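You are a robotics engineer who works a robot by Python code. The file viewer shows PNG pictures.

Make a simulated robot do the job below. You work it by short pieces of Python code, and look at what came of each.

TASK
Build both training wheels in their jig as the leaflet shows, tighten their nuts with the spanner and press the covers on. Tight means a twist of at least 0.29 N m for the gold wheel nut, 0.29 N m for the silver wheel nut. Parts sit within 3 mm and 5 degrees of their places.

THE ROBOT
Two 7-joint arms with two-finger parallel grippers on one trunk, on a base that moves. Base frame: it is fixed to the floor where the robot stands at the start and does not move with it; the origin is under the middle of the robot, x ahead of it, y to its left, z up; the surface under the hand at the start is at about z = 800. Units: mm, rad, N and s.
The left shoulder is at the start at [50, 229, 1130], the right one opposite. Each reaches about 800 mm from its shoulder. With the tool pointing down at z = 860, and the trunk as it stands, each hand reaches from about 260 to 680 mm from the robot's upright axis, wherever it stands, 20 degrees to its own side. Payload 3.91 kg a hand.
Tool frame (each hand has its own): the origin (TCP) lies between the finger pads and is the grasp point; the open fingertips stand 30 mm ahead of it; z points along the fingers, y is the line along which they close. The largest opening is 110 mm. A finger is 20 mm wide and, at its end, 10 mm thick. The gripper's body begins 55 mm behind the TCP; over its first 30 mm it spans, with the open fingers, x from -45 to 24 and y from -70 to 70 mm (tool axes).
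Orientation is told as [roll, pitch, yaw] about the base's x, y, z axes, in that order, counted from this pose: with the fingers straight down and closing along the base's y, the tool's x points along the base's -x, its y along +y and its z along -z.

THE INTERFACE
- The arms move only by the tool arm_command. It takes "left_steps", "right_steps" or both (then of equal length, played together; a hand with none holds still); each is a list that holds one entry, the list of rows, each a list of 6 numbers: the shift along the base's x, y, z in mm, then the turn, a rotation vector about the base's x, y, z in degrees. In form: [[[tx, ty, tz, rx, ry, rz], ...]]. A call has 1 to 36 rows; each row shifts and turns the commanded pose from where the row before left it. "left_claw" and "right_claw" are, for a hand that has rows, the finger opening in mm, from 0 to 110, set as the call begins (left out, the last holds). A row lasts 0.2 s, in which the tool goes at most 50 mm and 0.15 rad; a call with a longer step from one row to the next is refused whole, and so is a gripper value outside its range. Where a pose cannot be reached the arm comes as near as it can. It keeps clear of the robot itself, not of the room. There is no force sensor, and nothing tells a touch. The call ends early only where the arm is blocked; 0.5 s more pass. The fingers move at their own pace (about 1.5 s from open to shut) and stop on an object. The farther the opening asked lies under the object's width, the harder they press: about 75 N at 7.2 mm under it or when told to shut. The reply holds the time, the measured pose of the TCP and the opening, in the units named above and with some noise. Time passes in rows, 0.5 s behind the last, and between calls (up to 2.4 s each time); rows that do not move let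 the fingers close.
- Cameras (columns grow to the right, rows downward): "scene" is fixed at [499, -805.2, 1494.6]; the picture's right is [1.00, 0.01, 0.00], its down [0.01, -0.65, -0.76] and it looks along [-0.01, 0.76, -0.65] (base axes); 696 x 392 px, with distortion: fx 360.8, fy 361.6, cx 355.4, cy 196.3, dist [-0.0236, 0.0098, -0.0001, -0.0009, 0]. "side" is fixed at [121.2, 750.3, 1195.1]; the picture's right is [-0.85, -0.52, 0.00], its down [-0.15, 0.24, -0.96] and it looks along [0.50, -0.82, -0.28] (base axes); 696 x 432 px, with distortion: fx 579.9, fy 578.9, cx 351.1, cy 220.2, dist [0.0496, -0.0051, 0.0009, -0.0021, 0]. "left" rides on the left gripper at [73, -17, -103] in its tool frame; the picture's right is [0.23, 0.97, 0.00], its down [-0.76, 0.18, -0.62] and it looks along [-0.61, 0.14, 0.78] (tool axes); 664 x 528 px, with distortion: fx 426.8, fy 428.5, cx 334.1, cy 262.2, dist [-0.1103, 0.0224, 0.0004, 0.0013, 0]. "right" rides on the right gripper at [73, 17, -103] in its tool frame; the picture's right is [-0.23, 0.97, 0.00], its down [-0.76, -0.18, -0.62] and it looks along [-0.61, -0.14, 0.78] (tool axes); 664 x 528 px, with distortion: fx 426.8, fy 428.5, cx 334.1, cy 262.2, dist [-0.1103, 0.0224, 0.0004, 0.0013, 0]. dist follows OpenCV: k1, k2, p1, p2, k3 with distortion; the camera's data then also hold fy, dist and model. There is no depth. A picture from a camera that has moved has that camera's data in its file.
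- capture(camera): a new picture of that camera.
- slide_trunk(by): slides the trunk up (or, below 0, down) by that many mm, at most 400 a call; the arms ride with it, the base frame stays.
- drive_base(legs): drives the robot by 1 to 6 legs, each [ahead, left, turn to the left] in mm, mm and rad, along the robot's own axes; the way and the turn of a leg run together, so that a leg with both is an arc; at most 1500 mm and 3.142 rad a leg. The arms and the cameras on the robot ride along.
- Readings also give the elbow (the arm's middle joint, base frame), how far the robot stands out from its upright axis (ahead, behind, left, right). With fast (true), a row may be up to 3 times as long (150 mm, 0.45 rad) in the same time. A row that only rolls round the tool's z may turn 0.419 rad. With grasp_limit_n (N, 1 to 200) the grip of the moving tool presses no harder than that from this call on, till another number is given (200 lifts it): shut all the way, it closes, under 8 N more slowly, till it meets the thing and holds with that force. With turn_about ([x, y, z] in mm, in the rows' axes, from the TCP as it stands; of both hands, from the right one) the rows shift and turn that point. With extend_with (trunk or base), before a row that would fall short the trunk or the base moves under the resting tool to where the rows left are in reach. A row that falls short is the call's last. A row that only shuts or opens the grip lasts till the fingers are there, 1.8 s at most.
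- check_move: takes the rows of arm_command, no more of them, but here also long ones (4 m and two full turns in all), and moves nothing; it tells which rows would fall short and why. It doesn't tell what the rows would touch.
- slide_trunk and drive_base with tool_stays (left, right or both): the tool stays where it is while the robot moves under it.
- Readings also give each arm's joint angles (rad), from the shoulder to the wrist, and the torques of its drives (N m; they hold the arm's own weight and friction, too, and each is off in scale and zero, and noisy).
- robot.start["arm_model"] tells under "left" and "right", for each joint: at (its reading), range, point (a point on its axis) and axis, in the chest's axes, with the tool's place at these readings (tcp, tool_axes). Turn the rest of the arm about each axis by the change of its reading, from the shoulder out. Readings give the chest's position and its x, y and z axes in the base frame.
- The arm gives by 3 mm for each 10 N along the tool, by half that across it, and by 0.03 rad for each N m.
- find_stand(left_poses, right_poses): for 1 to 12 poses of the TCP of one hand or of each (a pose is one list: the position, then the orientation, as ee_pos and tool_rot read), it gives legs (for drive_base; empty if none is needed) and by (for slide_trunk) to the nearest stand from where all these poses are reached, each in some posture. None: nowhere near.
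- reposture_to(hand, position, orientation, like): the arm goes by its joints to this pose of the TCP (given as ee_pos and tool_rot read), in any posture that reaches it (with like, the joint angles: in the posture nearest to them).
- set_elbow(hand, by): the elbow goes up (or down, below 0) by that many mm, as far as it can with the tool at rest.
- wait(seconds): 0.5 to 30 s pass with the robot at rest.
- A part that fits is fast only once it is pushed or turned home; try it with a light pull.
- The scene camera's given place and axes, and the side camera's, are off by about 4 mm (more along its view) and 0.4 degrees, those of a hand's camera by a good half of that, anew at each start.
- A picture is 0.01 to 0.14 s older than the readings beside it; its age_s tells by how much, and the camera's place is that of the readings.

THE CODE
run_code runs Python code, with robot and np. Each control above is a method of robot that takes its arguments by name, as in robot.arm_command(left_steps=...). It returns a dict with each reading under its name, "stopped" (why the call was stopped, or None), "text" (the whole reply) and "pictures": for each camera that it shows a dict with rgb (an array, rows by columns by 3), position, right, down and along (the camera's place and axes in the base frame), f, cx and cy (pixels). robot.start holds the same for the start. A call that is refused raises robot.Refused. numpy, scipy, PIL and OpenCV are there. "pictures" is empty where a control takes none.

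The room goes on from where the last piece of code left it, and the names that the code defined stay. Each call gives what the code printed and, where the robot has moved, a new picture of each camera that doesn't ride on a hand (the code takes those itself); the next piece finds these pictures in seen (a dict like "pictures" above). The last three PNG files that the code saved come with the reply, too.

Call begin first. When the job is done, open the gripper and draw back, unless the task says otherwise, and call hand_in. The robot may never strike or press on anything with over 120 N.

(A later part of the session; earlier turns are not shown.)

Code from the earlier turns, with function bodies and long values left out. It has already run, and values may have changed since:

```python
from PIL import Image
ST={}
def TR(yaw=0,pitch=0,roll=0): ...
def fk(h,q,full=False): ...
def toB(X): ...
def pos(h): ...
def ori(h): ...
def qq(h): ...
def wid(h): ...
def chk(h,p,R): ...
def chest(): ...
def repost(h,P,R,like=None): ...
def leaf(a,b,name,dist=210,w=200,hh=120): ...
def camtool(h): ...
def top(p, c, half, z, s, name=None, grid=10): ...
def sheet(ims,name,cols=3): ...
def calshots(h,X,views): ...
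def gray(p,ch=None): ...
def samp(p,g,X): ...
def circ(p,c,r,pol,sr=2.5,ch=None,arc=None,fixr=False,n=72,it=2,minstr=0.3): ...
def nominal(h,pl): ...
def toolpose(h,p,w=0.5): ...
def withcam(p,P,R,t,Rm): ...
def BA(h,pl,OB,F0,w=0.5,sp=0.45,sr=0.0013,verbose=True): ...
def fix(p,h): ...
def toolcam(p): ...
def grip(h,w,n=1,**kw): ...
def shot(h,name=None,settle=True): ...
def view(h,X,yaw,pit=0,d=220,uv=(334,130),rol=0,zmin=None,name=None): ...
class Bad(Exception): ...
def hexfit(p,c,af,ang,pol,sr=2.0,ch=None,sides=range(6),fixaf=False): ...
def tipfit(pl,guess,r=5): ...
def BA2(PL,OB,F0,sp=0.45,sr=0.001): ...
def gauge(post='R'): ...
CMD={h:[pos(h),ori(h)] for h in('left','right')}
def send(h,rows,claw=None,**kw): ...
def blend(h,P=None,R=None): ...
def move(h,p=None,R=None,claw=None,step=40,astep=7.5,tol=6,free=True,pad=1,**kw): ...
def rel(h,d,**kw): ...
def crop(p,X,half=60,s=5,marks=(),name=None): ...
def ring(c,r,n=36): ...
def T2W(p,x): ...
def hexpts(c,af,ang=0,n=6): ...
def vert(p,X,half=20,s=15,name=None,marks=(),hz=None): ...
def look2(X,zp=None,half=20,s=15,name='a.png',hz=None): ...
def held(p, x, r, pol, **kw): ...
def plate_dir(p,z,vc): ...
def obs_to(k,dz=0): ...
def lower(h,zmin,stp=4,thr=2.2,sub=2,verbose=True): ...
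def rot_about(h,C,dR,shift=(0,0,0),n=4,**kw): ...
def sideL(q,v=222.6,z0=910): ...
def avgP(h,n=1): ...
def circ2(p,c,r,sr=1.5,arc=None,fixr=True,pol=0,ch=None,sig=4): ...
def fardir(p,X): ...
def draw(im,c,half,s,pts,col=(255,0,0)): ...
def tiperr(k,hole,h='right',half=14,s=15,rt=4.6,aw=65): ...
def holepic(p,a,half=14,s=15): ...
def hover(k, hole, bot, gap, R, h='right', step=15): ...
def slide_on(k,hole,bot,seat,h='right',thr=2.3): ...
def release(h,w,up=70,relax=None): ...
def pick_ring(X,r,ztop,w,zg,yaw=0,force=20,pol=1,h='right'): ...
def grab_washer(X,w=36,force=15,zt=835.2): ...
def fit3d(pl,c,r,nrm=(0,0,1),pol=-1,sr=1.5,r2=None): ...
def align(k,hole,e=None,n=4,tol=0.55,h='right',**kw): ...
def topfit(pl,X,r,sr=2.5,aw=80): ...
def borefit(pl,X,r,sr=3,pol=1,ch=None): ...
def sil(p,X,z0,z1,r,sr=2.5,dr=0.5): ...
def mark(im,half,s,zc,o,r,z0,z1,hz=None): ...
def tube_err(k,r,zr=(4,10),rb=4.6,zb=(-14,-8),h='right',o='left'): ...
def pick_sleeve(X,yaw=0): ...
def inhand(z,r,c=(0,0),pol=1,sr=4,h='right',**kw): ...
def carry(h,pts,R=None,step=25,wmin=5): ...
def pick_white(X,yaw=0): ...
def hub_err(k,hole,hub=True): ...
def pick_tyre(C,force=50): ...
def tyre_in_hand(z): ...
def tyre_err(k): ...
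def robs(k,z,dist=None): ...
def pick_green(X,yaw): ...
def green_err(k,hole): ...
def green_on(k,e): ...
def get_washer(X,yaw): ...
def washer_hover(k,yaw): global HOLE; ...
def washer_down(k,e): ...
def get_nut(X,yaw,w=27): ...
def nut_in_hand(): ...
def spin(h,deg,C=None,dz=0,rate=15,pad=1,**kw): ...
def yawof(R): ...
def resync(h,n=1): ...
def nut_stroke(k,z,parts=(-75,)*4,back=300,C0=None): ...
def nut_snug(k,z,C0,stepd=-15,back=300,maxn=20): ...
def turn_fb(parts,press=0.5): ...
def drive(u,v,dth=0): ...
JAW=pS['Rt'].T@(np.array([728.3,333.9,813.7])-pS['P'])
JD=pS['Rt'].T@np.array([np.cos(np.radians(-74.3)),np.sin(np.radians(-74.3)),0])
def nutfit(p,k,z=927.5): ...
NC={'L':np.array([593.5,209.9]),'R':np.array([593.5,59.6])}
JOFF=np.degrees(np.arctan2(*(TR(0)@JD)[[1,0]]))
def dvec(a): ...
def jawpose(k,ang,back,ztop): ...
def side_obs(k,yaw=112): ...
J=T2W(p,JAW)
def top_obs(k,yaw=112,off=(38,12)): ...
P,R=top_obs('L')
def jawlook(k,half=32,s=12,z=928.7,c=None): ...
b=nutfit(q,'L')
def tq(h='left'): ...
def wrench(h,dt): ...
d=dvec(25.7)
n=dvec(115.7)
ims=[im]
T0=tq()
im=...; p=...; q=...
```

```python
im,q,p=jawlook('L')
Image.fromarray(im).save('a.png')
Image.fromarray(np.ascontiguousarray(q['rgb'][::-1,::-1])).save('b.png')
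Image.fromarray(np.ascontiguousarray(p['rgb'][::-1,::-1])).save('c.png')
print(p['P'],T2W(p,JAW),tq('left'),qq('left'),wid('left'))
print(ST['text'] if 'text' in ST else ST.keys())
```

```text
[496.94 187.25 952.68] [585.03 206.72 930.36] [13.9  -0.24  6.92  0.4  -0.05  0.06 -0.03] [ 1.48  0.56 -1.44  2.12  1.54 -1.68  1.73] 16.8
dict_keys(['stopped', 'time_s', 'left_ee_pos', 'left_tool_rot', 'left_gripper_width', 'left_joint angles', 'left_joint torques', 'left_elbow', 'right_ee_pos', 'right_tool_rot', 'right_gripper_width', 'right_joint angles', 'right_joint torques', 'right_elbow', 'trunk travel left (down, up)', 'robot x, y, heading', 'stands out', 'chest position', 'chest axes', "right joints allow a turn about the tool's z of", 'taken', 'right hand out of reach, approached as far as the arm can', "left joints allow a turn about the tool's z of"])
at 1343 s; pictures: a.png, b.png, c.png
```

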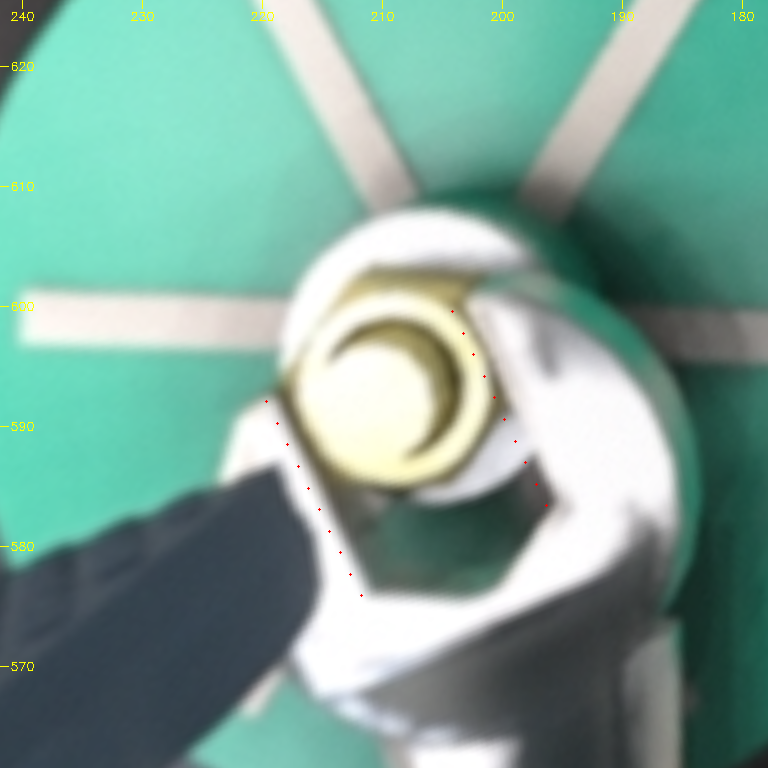

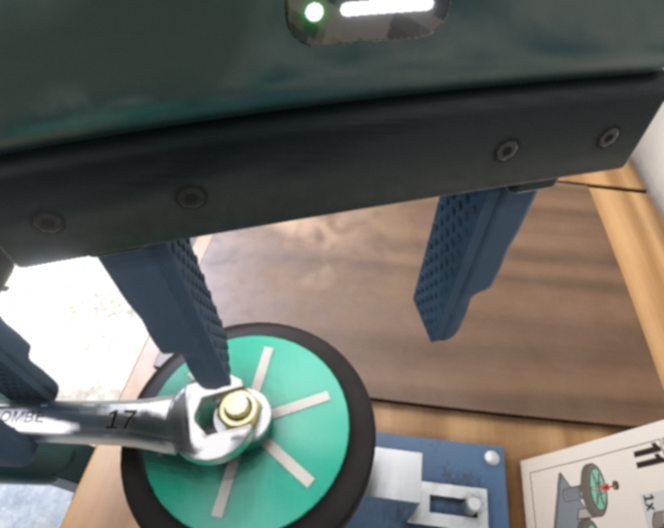

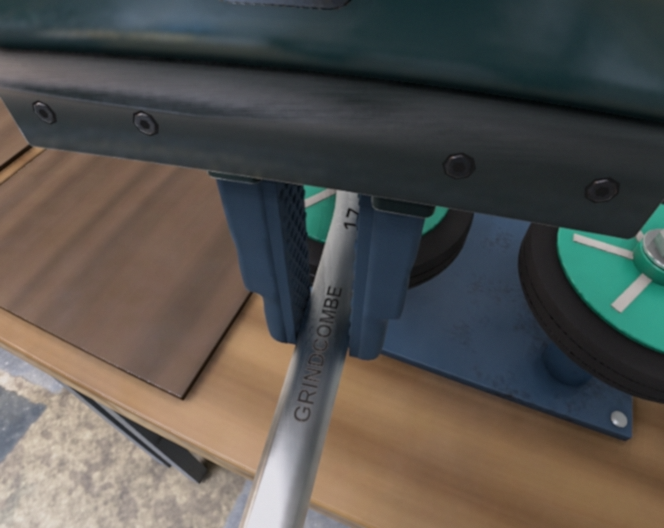

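```python
ims=[]
for s in (3,2.5,2):
    rel('left',d*s,step=1.5,free=False)
    im,q,p=jawlook('L',half=24,s=12); ims.append(im)
    print((p['P']-CMD['left'][0]),T2W(p,JAW),tq('left')-T0)
sheet(ims,'a.png',3)
```

```text
move err left [-4.4  -1.58 -1.17] [0.04 0.1  0.11]
[-3.57 -1.76 -0.75] [585.97 206.14 929.79] [ 1.16  1.25  0.71 -1.77 -0.73 -0.14 -0.11]
[-2.28 -0.29  0.22] [589.65 208.7  931.29] [-0.36  0.57  0.45 -0.64  0.    0.1  -0.09]
move err left [-2.84 -2.05 -0.87] [ 0.11 -0.29  0.11]
[-2.49 -2.08 -0.18] [591.2  207.81 930.76] [-0.61 -0.13 -0.02 -0.2   0.01  0.1  -0.02]
at 1345 s; pictures: scene, side, a.png
```

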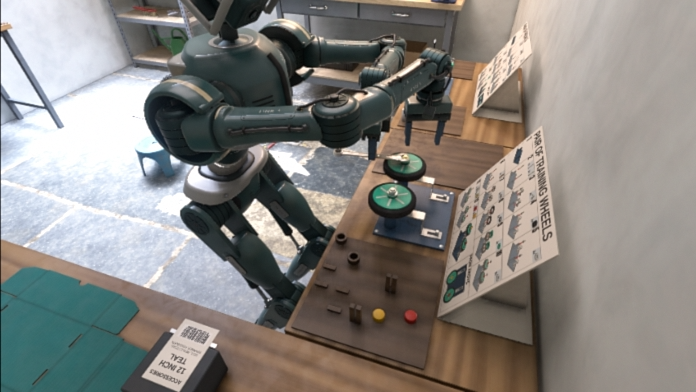

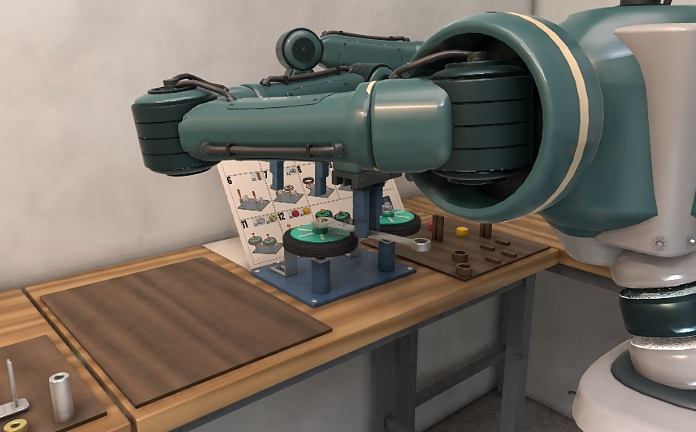

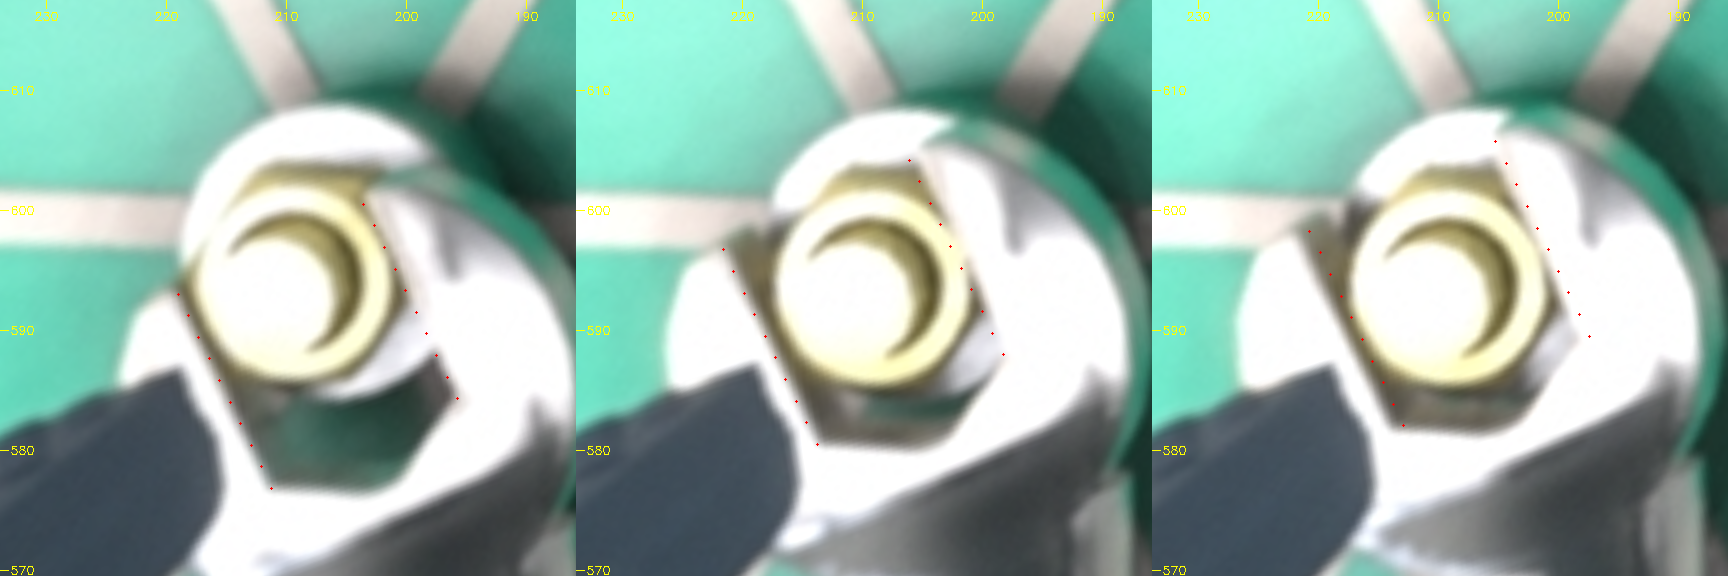

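```python
rel('left',d*2+np.array([0,0,-1.3]),step=1.5,free=False)
im,q,p=jawlook('L',half=24,s=12)
Image.fromarray(im).save('a.png')
def avgq(h,n=4):
    T=[];P=[];Y=[]
    for i in range(n):
        p=shot(h,settle=False); T.append(tq(h)); P.append(p['P']); Y.append(yawof(p['Rt']))
    return np.mean(T,0),np.std(T,0),np.mean(P,0),np.mean(Y)
print(avgq('left'),CMD['left'][0],yawof(CMD['left'][1]),T2W(p,JAW))
```

```text
move err left [-3.48 -1.28  0.13] [ 0.18 -0.05  0.06]
(array([14.95,  0.87,  7.77, -0.15, -0.26,  0.01, -0.08]), array([0., 0., 0., 0., 0., 0., 0.]), array([505.07, 189.75, 952.37]), np.float64(10.048328705689586)) [507.39 191.46 952.07] 10.015397908581635 [593.14 208.98 929.77]
at 1346 s; pictures: scene, side, a.png
```

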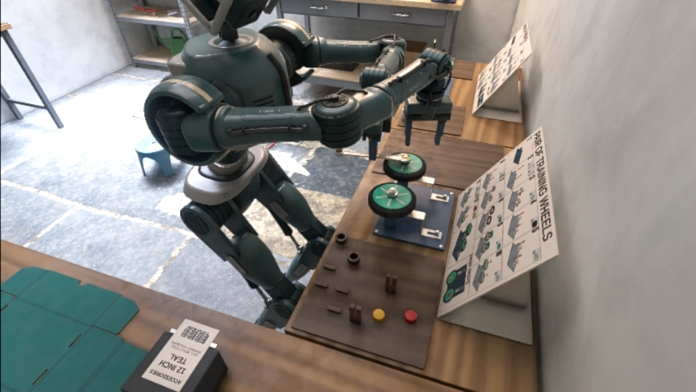

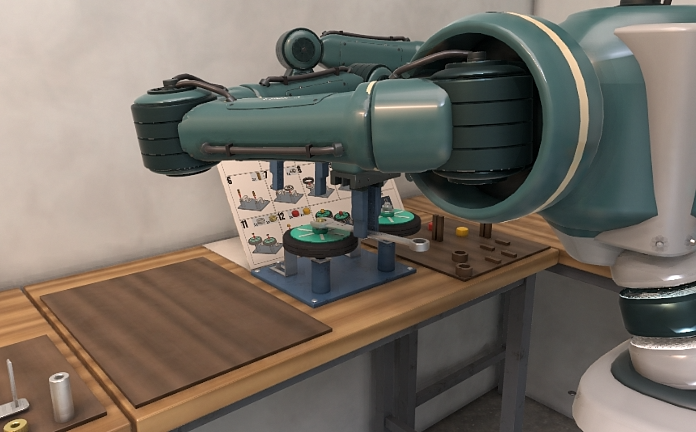

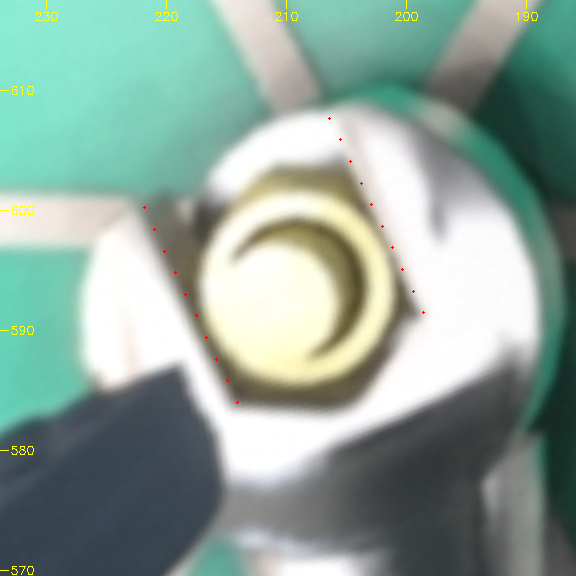

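```python
def avgq(h,n=3):
    T=[];P=[];Y=[]
    for i in range(n):
        p=shot(h); T.append(tq(h)); P.append(p['P']); Y.append(yawof(p['Rt']))
    return np.mean(T,0),np.std(T,0),np.mean(P,0),np.mean(Y)
rel('left',-d*0.6,step=1,free=False)
P,R=CMD['left']; CC=(P+R@JAW)[:2]; print(CC)
Tb,sd,Pb,Yb=avgq('left'); print(Tb,sd,Pb-CMD['left'][0],Yb)
SG=np.array([0.5,0.5,0.4,0.3,0.08,0.08,0.04])
def nut_tq(T,Tref,k,h='left'):
    J=wrench(h,None); dt=T-Tref
    A=np.r_[J/SG[:,None],np.diag([1/10,1/10,1/10,1/0.5,1/0.5,1/3])]; w=np.linalg.lstsq(A,np.r_[dt/SG,np.zeros(6)],rcond=None)[0]
    r=(pos(h)[:2]-NC[k])/1000
    return w,w[5]+r[0]*w[1]-r[1]*w[0]
LOG=[];ims=[]
def turn_step(k,deg):
    spin('left',-deg,C=CC,rate=2)
    T,sd,P,Y=avgq('left',2); w,t=nut_tq(T,Tb,k)
    im,q,p=jawlook(k,half=24,s=10); ims.append(im)
    LOG.append((k,yawof(CMD['left'][1]),Y,T,t))
    print('cmd',round(yawof(CMD['left'][1]),1),'lag',round(Y-yawof(CMD['left'][1]),2),'dP',P-CMD['left'][0],'dT',T-Tb,'w',w,'nut',round(t,2),'J',T2W(p,JAW),wid('left'))
    return t
for i in range(4):
    t=turn_step('L',4)
    if abs(t)>0.6: break
sheet(ims,'a.png',4)
```

```text
[594.92 210.32]
[13.99  0.23  6.96  0.13 -0.11  0.02  0.02] [0.17 0.05 0.08 0.07 0.02 0.02 0.02] [-1.86 -1.22  0.17] 10.031821353219287
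cmd 6.0 lag 0.18 dP [-2.84 -1.45  0.25] dT [ 0.08 -0.28  0.13 -0.38 -0.28  0.12 -0.07] w [ 1.69 -1.15 -0.47  0.11  0.02 -0.07] nut 0.06 J [592.14 209.22 929.95] 16.8
cmd 2.0 lag 0.27 dP [-1.64 -0.6  -0.  ] dT [-0.32  0.   -0.21 -0.2  -0.04 -0.07  0.  ] w [ 0.57 -0.08 -0.83  0.08  0.07  0.  ] nut 0.01 J [593.28 210.14 929.49] 16.8
cmd -2.0 lag 0.53 dP [-2.84 -0.76  0.3 ] dT [-0.35 -0.8   0.03 -0.06 -0.03  0.27 -0.1 ] w [ 0.71 -2.15 -0.88  0.13  0.07 -0.1 ] nut 0.1 J [592.13 210.42 930.05] 16.8
cmd -6.0 lag 0.4 dP [-2.32 -1.21  0.36] dT [-0.47 -0.41 -0.23 -0.06 -0.07  0.2  -0.05] w [ 0.53 -1.26 -1.58  0.04  0.01 -0.05] nut 0.06 J [592.74 209.8  930.09] 16.8
at 1354 s; pictures: scene, side, a.png
```

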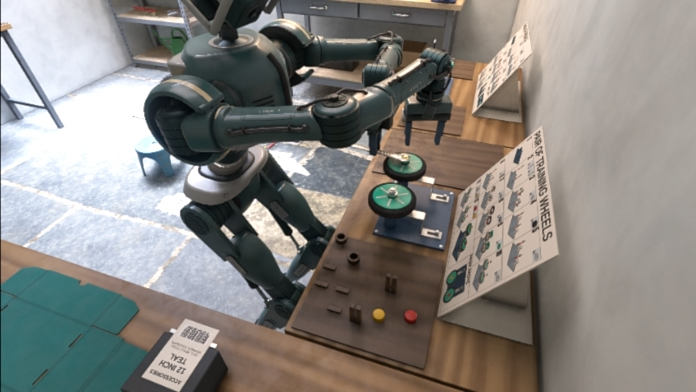

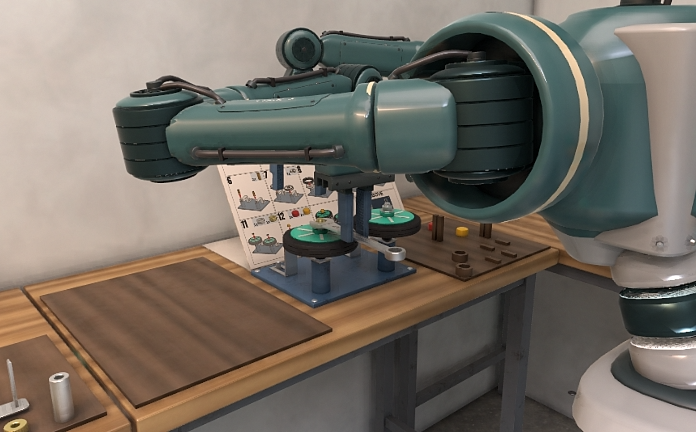

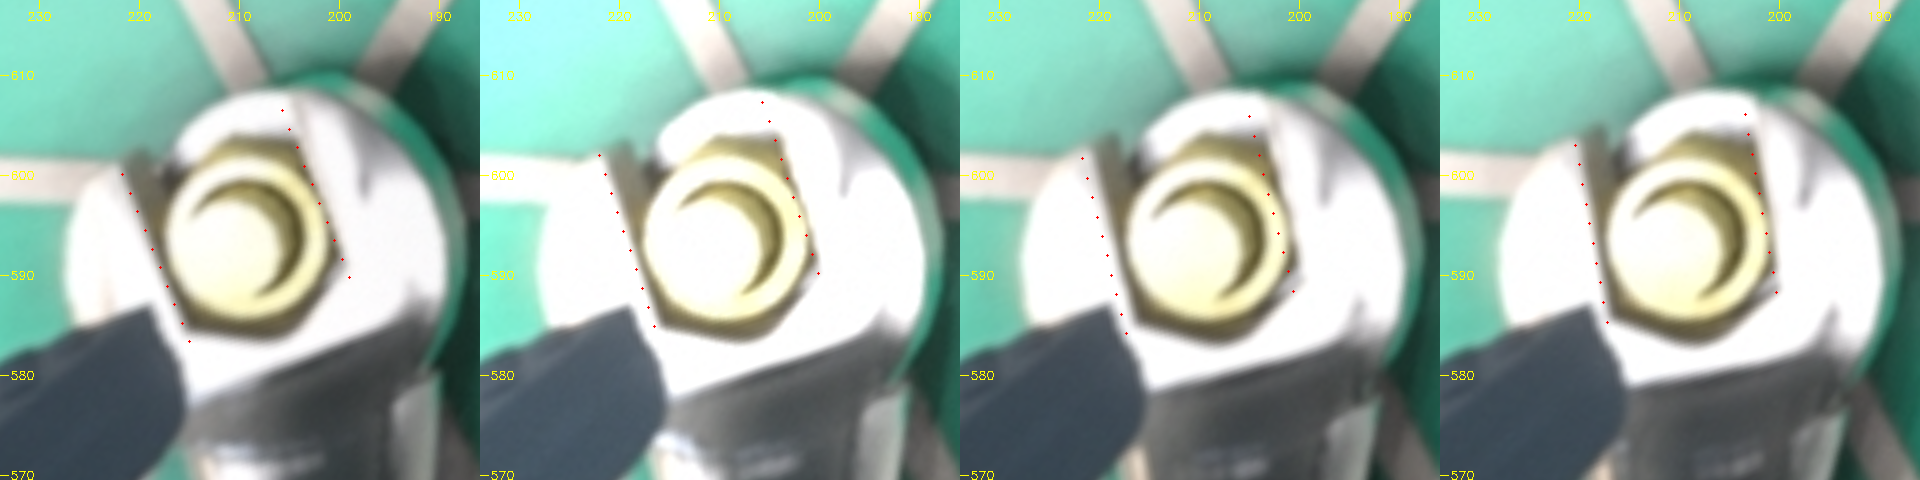

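```python
np.set_printoptions(precision=2,suppress=True,linewidth=200)
print(wrench('left',None))
ims=[]
for i in range(4):
    t=turn_step('L',5)
    if abs(t)>0.6: break
sheet(ims,'a.png',4)
```

```text
[[ 0.18  0.    0.3   0.   -1.    0.  ]
 [ 0.12  0.32 -0.01  0.1   0.    1.  ]
 [ 0.12 -0.12  0.28 -0.79 -0.61  0.08]
 [-0.28 -0.05  0.01 -0.01 -0.11 -0.99]
 [-0.19 -0.02 -0.   -0.09  0.99 -0.11]
 [ 0.02 -0.19 -0.   -1.   -0.09 -0.01]
 [-0.   -0.   -0.   -0.01 -0.    1.  ]]
cmd -11.0 lag -0.02 dP [-3.31 -0.55 -0.82] dT [-0.47  0.33 -0.31 -0.47 -0.26 -0.13  0.09] w [ 1.2   0.43 -1.72  0.07 -0.    0.09] nut 0.03 J [591.65 209.72 928.75] 16.8
cmd -16.0 lag 0.32 dP [-1.83 -0.98  0.19] dT [-0.35 -0.34 -0.08 -0.42 -0.29  0.21 -0.01] w [ 1.74 -1.38 -1.68  0.09  0.02 -0.01] nut 0.07 J [593.23 209.79 929.7 ] 16.8
cmd -21.0 lag 0.14 dP [-2.08 -1.3  -0.37] dT [ 0.05 -0.15  0.25 -0.58 -0.49  0.28 -0.04] w [ 2.51 -1.08 -1.08  0.   -0.05 -0.04] nut -0.01 J [592.98 209.3  929.14] 16.6
cmd -26.0 lag 0.12 dP [-2.25 -0.77 -0.15] dT [-0.55  0.11  0.15 -0.6  -0.35  0.29 -0.03] w [ 2.32 -0.38 -1.87 -0.15  0.04 -0.03] nut -0.08 J [592.79 209.81 929.26] 16.6
at 1362 s; pictures: scene, side, a.png
```

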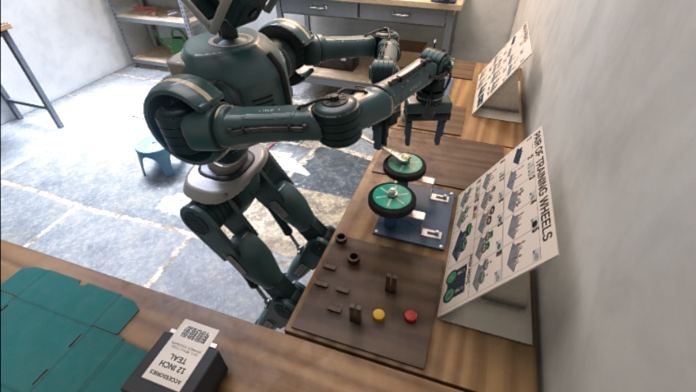

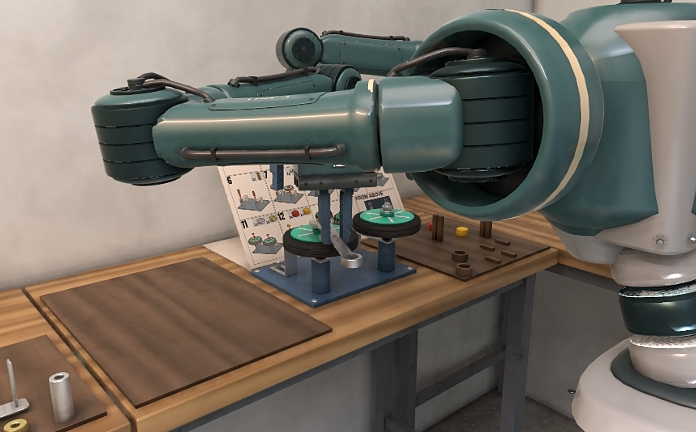

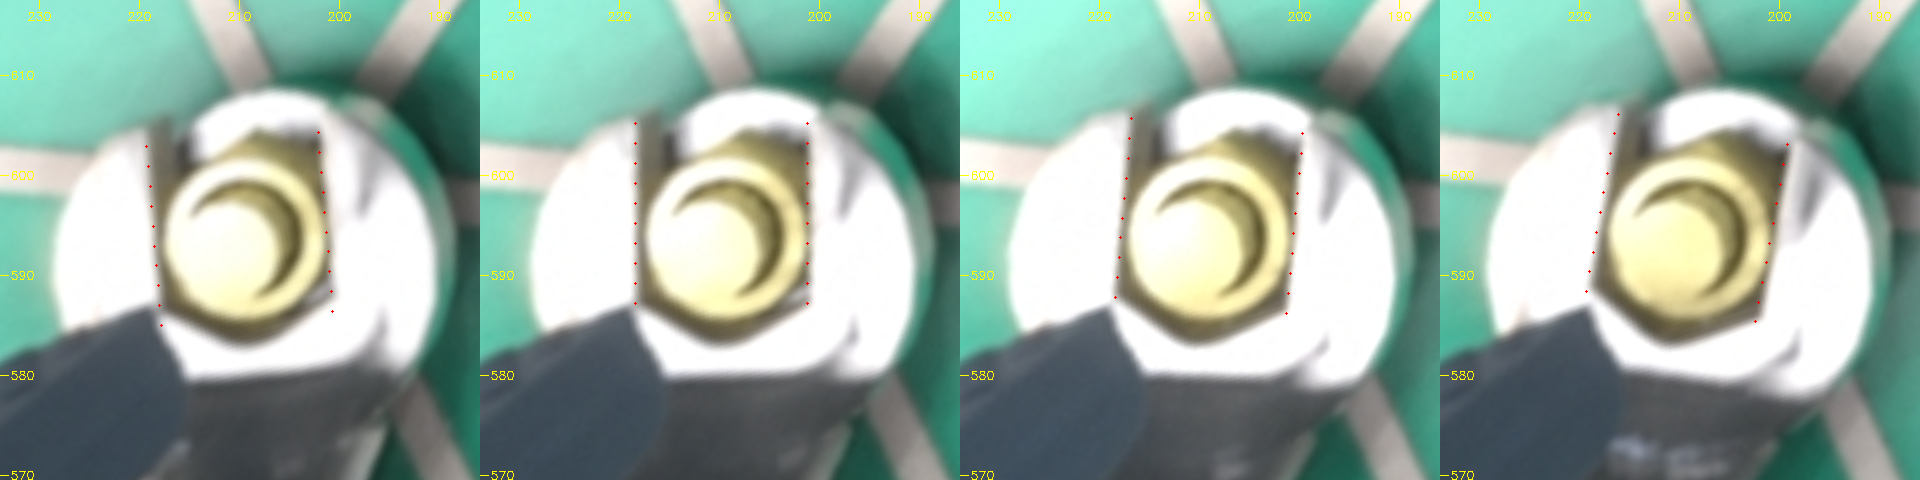

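```python
rel('right',[10,-55,10],step=20)
ims=[]
for i in range(4):
    t=turn_step('L',6)
    if abs(t)>0.6: break
sheet(ims,'a.png',4)
q=shot('right');Image.fromarray(np.ascontiguousarray(q['rgb'][::-1,::-1])).save('b.png')
```

```text
cmd -32.0 lag 0.29 dP [-2.06 -0.68  0.31] dT [-0.52  0.06  0.24 -0.34 -0.31  0.31 -0.01] w [ 1.52 -0.4  -1.59 -0.17 -0.08 -0.01] nut -0.05 J [593.13 210.14 929.67] 16.6
cmd -38.0 lag 0.11 dP [-1.93 -0.75 -0.18] dT [-0.66 -0.09  0.32 -0.09 -0.2   0.39 -0.02] w [ 0.8  -0.68 -1.51 -0.21 -0.14 -0.02] nut -0.01 J [593.1  209.71 929.21] 16.6
cmd -44.0 lag -0.16 dP [-2.4  -0.93 -0.3 ] dT [-0.21 -0.2   0.92 -0.71 -0.48  0.69  0.04] w [ 3.18 -1.52 -0.93 -0.25 -0.05  0.04] nut -0.04 J [592.36 209.22 929.05] 16.6
cmd -50.0 lag -0.17 dP [-1.63  0.31  0.18] dT [ 0.06 -0.25  0.93 -0.25 -0.31  0.63  0.03] w [ 1.68 -1.4  -0.03 -0.24 -0.16  0.03] nut 0.01 J [593.11 210.43 929.59] 16.6
at 1372 s; pictures: scene, side, a.png, b.png
```

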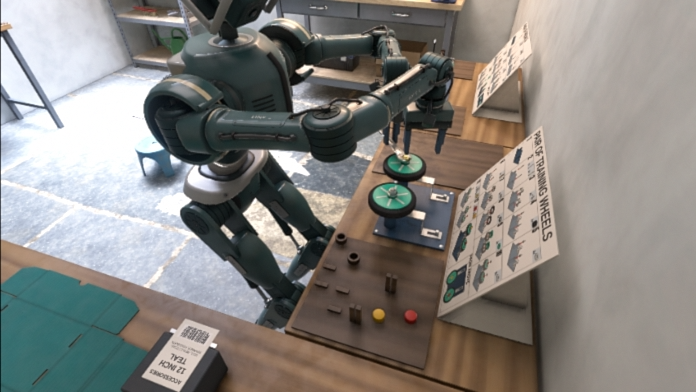

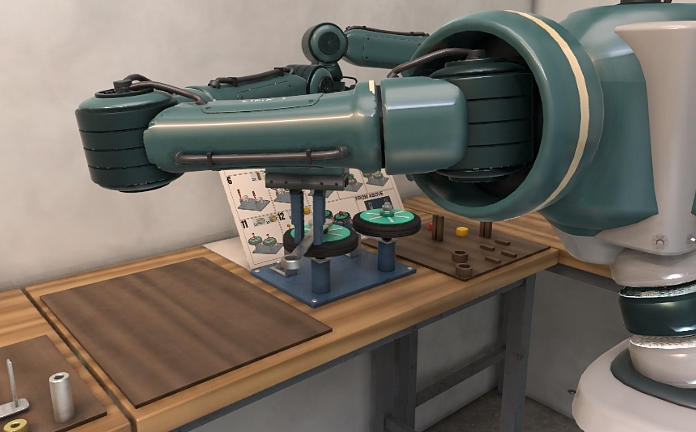

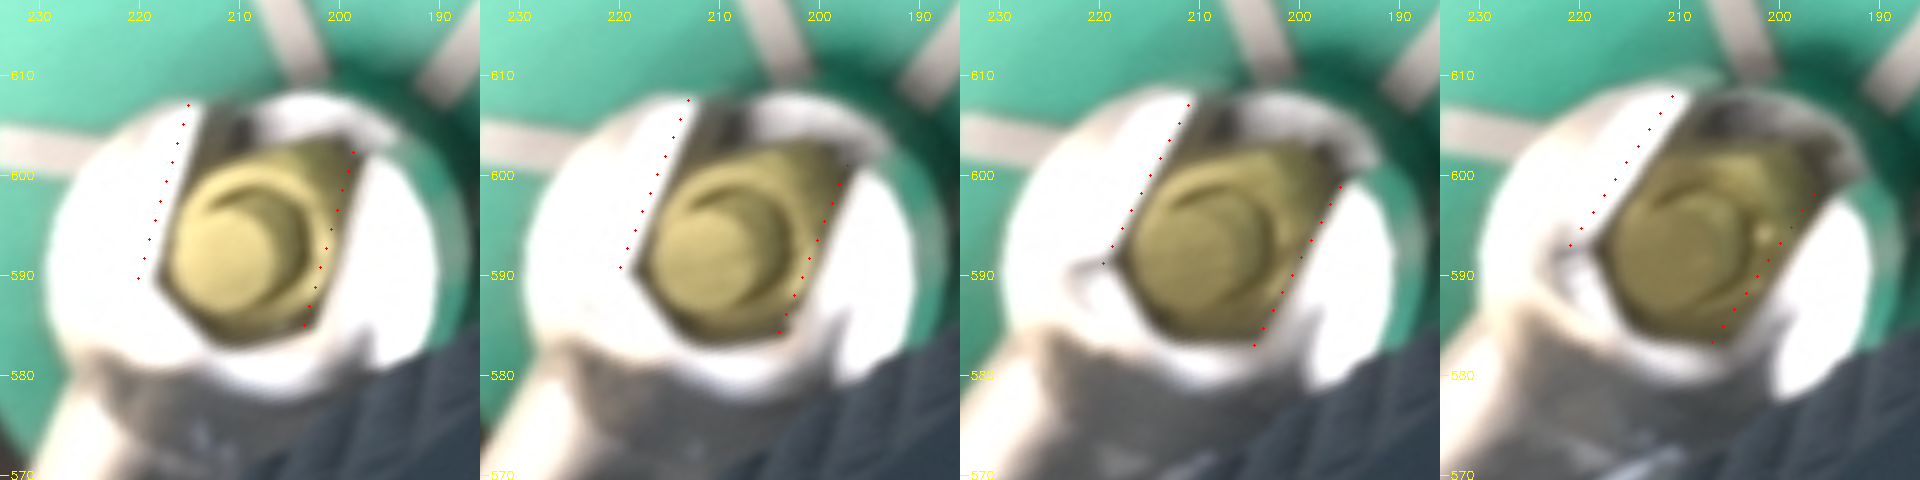

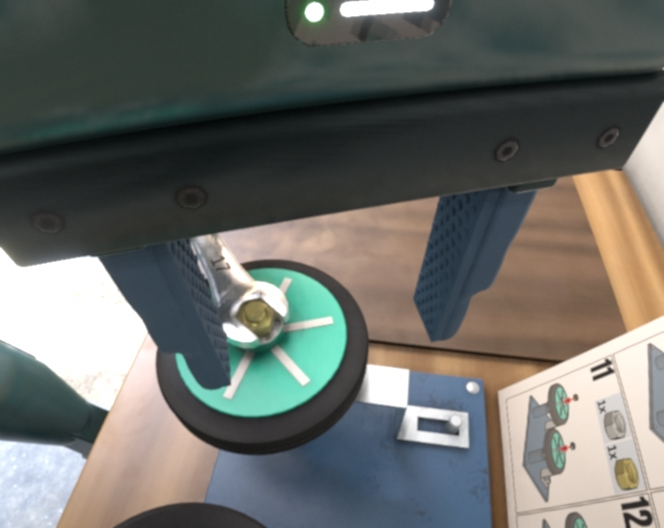

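```python
ims=[]
Tb=LOG[-1][3].copy()
for i in range(5):
    t=turn_step('L',6)
    if abs(t)>0.5: break
sheet(ims,'a.png',5)
```

```text
cmd -56.0 lag -0.05 dP [-1.76 -0.51 -0.13] dT [-0.66 -0.07 -0.64  0.43  0.35 -0.2  -0.02] w [-1.8   0.17 -0.95  0.04  0.05 -0.02] nut 0.1 J [593.04 209.77 929.03] 16.6
cmd -62.0 lag 0.17 dP [-2.17  0.18  0.36] dT [ 0.54  0.03  0.11 -0.09  0.28 -0.33  0.02] w [-0.35  0.43  2.12  0.11  0.31  0.02] nut 0.03 J [592.94 210.74 929.44] 16.6
cmd -68.0 lag 0.16 dP [-1.94 -0.99 -0.36] dT [-0.57  0.59 -0.63  0.6   0.49 -0.37 -0.03] w [-3.22  1.69 -0.25 -0.18 -0.01 -0.02] nut 0.18 J [593.25 209.48 929.  ] 16.6
cmd -74.0 lag -0.07 dP [-1.56 -0.12 -0.31] dT [ 0.88 -0.71  0.04  0.56  0.43 -0.15  0.  ] w [-1.59 -1.41  2.38  0.21  0.15  0.  ] nut 0.18 J [593.27 210.18 928.86] 16.6
cmd -80.0 lag 0.31 dP [-3.15 -0.64  0.56] dT [ 0.69  0.94  0.04  0.84  0.61 -0.52 -0.1 ] w [-4.4   2.56  2.97 -0.29 -0.05 -0.1 ] nut 0.24 J [592.29 209.8  930.02] 16.6
at 1382 s; pictures: scene, side
```

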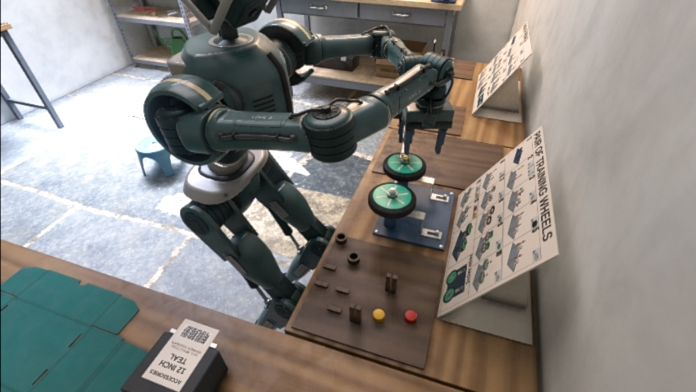

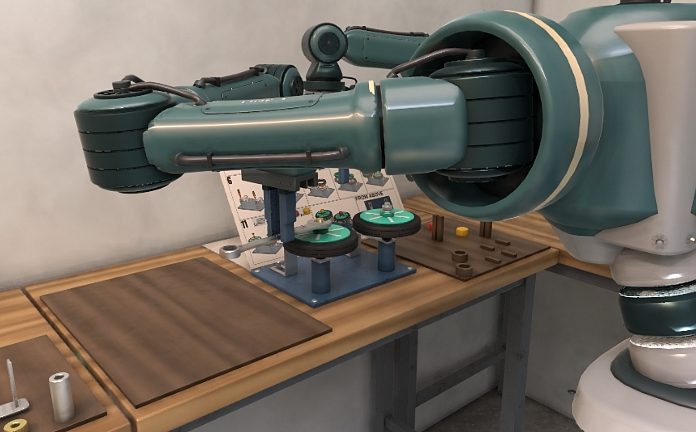

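```python
sheet(ims[1:],'a.png',4)
P,R=side_obs('L',90); print(P)
move('right',[600,110,1010],TR(90,-25),claw=70)
move('right',P,R,step=15)
q=shot('right');Image.fromarray(np.ascontiguousarray(q['rgb'][::-1,::-1])).save('b.png')
Image.fromarray(vert(q,np.array([*NC['L'],922]),25,16)).save('c.png')
```

```text
[586.87 115.13 958.  ]
at 1386 s; pictures: scene, side, a.png, b.png, c.png
```

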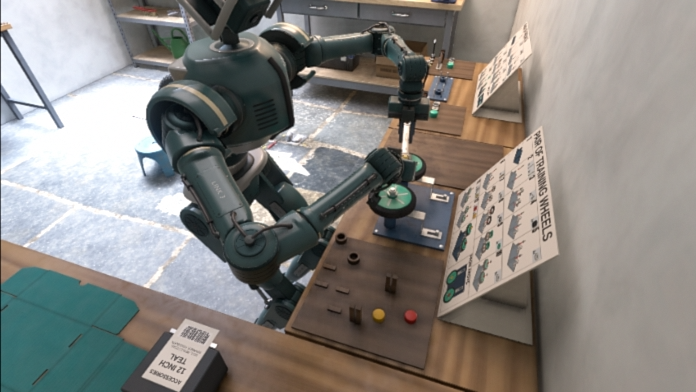

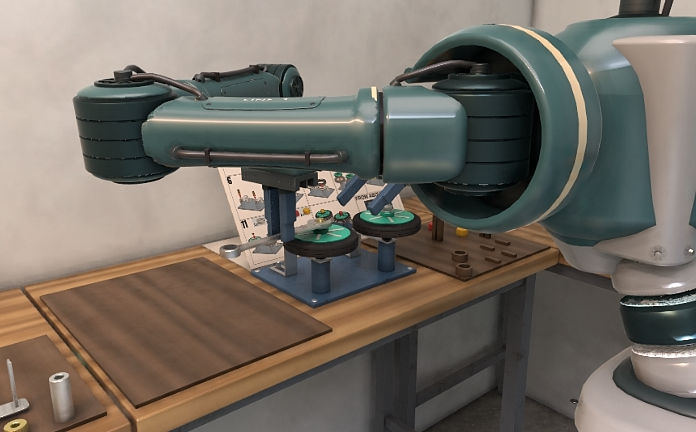

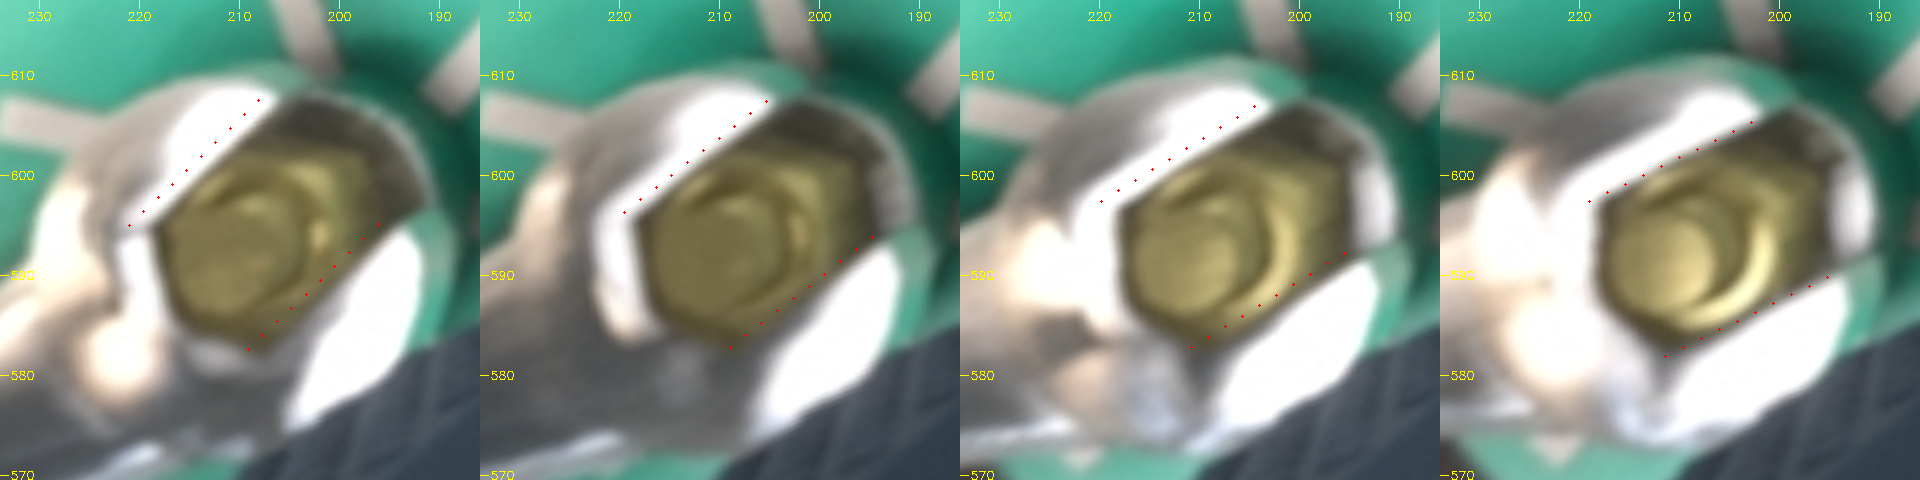

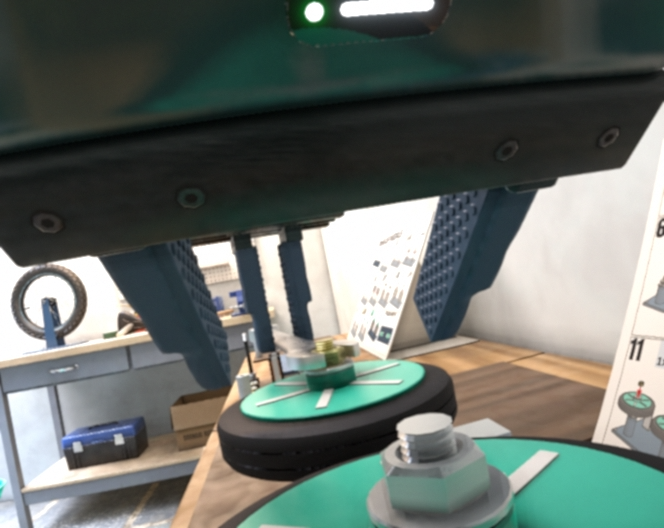

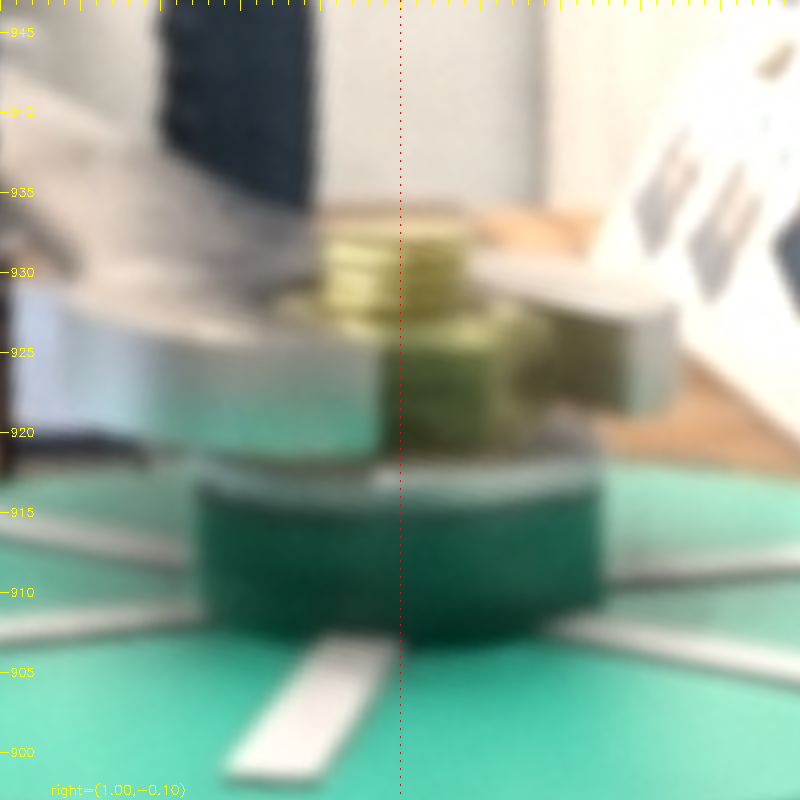

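```python
def probe(deg,n=3,rate=2):
    spin('left',deg,C=CC,rate=rate,pad=0); T1=tq('left').copy()
    T,sd,P,Y=avgq('left',n)
    print('cmd %.1f'%yawof(CMD['left'][1]),'lag %.2f'%(Y-yawof(CMD['left'][1])),'dP',P-CMD['left'][0],'first',T1[3:],'T',T,'sd',sd[4:])
    return T,P,Y
T,sd,P,Y=avgq('left',3); print(T,sd,P-CMD['left'][0],Y)
r=[probe(a) for a in (5,-1.5,-1.5,-2,-2,-2,-3)]
print(wrench('left',None))
```

```text
[14.21 -0.08  7.76  0.05  0.07  0.24  0.02] [0.22 0.13 0.08 0.09 0.   0.01 0.02] [-3.1  -0.33  0.65] -79.79103679072516
cmd -75.0 lag -0.07 dP [-2.28  0.02  0.75] first [-0.04  0.13  0.16  0.09] T [13.78  0.01  7.32 -0.09  0.02  0.14  0.09] sd [0.01 0.03 0.02]
cmd -76.5 lag 0.11 dP [-3.51 -0.88  0.47] first [-0.07 -0.15  0.45  0.15] T [13.88  0.1   7.37 -0.1   0.01  0.11  0.06] sd [0.01 0.03 0.02]
cmd -78.0 lag 0.15 dP [-2.46 -1.66  0.21] first [ 0.41 -0.02  0.27  0.02] T [14.22 -0.16  7.72  0.15  0.1   0.25  0.07] sd [0.01 0.03 0.02]
cmd -80.0 lag 0.26 dP [-2.74 -1.31  1.44] first [ 0.43 -0.17  0.11 -0.08] T [13.67 -0.12  7.35  0.26  0.12  0.19 -0.03] sd [0.03 0.14 0.03]
cmd -82.0 lag 0.31 dP [-2.45 -1.25  0.33] first [ 0.24 -0.2   0.11 -0.1 ] T [13.93  0.06  7.2   0.04  0.06  0.06 -0.04] sd [0.   0.02 0.02]
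cmd -84.0 lag 0.15 dP [-2.82 -0.33  0.36] first [-0.35 -0.15 -0.09 -0.12] T [14.32 -0.19  7.27  0.04 -0.01  0.04 -0.02] sd [0.   0.02 0.02]
cmd -87.0 lag 0.13 dP [-2.   -1.37  0.24] first [-0.14 -0.05  0.33 -0.16] T [13.73 -0.28  7.31  0.62  0.24  0.27 -0.03] sd [0.04 0.09 0.  ]
[[ 0.17  0.    0.39  0.   -1.    0.  ]
 [ 0.04  0.39 -0.    0.02  0.    1.  ]
 [ 0.13 -0.11  0.31 -0.67 -0.74  0.01]
 [-0.24 -0.15 -0.    0.05 -0.06 -1.  ]
 [-0.17 -0.09 -0.   -0.48  0.87 -0.08]
 [ 0.09 -0.17  0.   -0.88 -0.48 -0.  ]
 [-0.    0.   -0.   -0.    0.    1.  ]]
at 1402 s; pictures: scene, side
```

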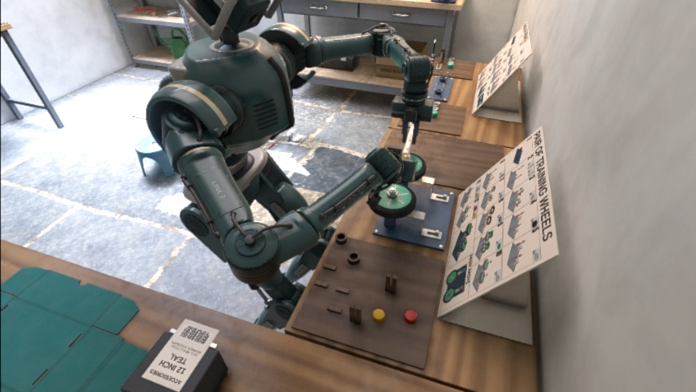

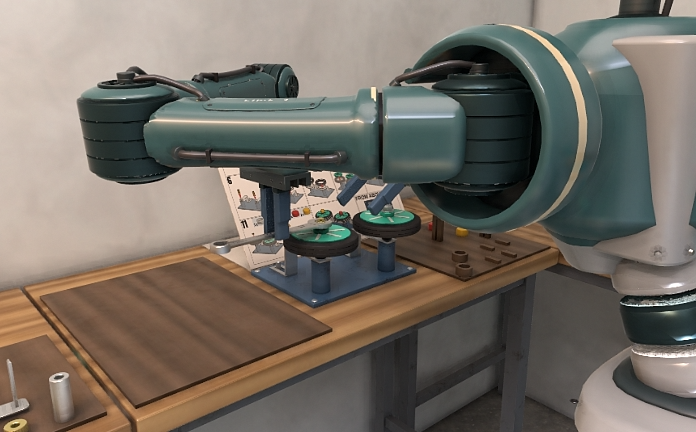

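```python
def probe2(deg,rate=1.5,k='L'):
    spin('left',deg,C=CC,rate=rate,pad=0); T1=tq('left').copy(); Y1=yawof(ori('left')); P1=pos('left').copy()
    T,sd,P,Y=avgq('left',1); y=yawof(CMD['left'][1])
    t1=nut_tq(T1,Tb,k)[1]; t2=nut_tq(T,Tb,k)[1]
    print('cmd %.1f'%y,'lag %.2f %.2f'%(Y1-y,Y-y),'dP',P-CMD['left'][0],'first',(T1-Tb)[3:],'then',(T-Tb)[3:],'nut %.2f %.2f'%(t1,t2))
    LOG.append((k,y,Y,T,t2,T1,t1)); return t1,t2
Tb=np.mean([x[0] for x in r[:3]],0); print(Tb)
for i in range(8):
    t=probe2(-3)
    if min(t)<-0.7: break
q=shot('right',settle=False)
Image.fromarray(vert(q,np.array([*NC['L'],922]),25,14)).save('c.png')
```

```text
[13.96 -0.01  7.47 -0.01  0.04  0.17  0.07]
cmd -90.0 lag 0.08 0.06 dP [-2.1  -0.6   0.31] first [ 0.46  0.04 -0.06 -0.24] then [ 0.35  0.12 -0.12 -0.15] nut -0.13 -0.04
cmd -93.0 lag 0.10 0.14 dP [-2.07  0.14  0.02] first [ 0.03 -0.26 -0.21 -0.2 ] then [ 0.5   0.19 -0.18 -0.16] nut -0.26 0.03
cmd -96.0 lag 0.29 0.18 dP [-2.41 -0.81  0.18] first [ 0.23 -0.11  0.11 -0.23] then [ 0.31  0.08 -0.03 -0.1 ] nut -0.31 0.00
cmd -99.0 lag 0.37 0.11 dP [-1.87 -0.7   0.61] first [-0.03 -0.38 -0.06 -0.2 ] then [-0.07 -0.12 -0.15 -0.09] nut -0.25 -0.05
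cmd -102.0 lag 0.04 -0.07 dP [-1.43 -1.07  0.01] first [-0.01 -0.2  -0.05 -0.17] then [ 0.56  0.06 -0.2  -0.17] nut -0.25 0.05
cmd -105.0 lag 0.01 -0.14 dP [-2.19 -1.77  1.1 ] first [ 0.6   0.03  0.24 -0.2 ] then [ 0.44  0.09 -0.05 -0.12] nut -0.21 0.06
cmd -108.0 lag 0.37 0.15 dP [-1.45  0.02 -0.01] first [ 0.43  0.29 -0.16 -0.34] then [ 0.89  0.16 -0.23 -0.24] nut -0.36 0.06
cmd -111.0 lag -0.12 -0.19 dP [-1.14 -1.59 -0.5 ] first [ 0.25 -0.04  0.1  -0.24] then [ 0.24  0.05  0.02 -0.1 ] nut -0.25 0.05
at 1413 s; pictures: scene, side, c.png
```

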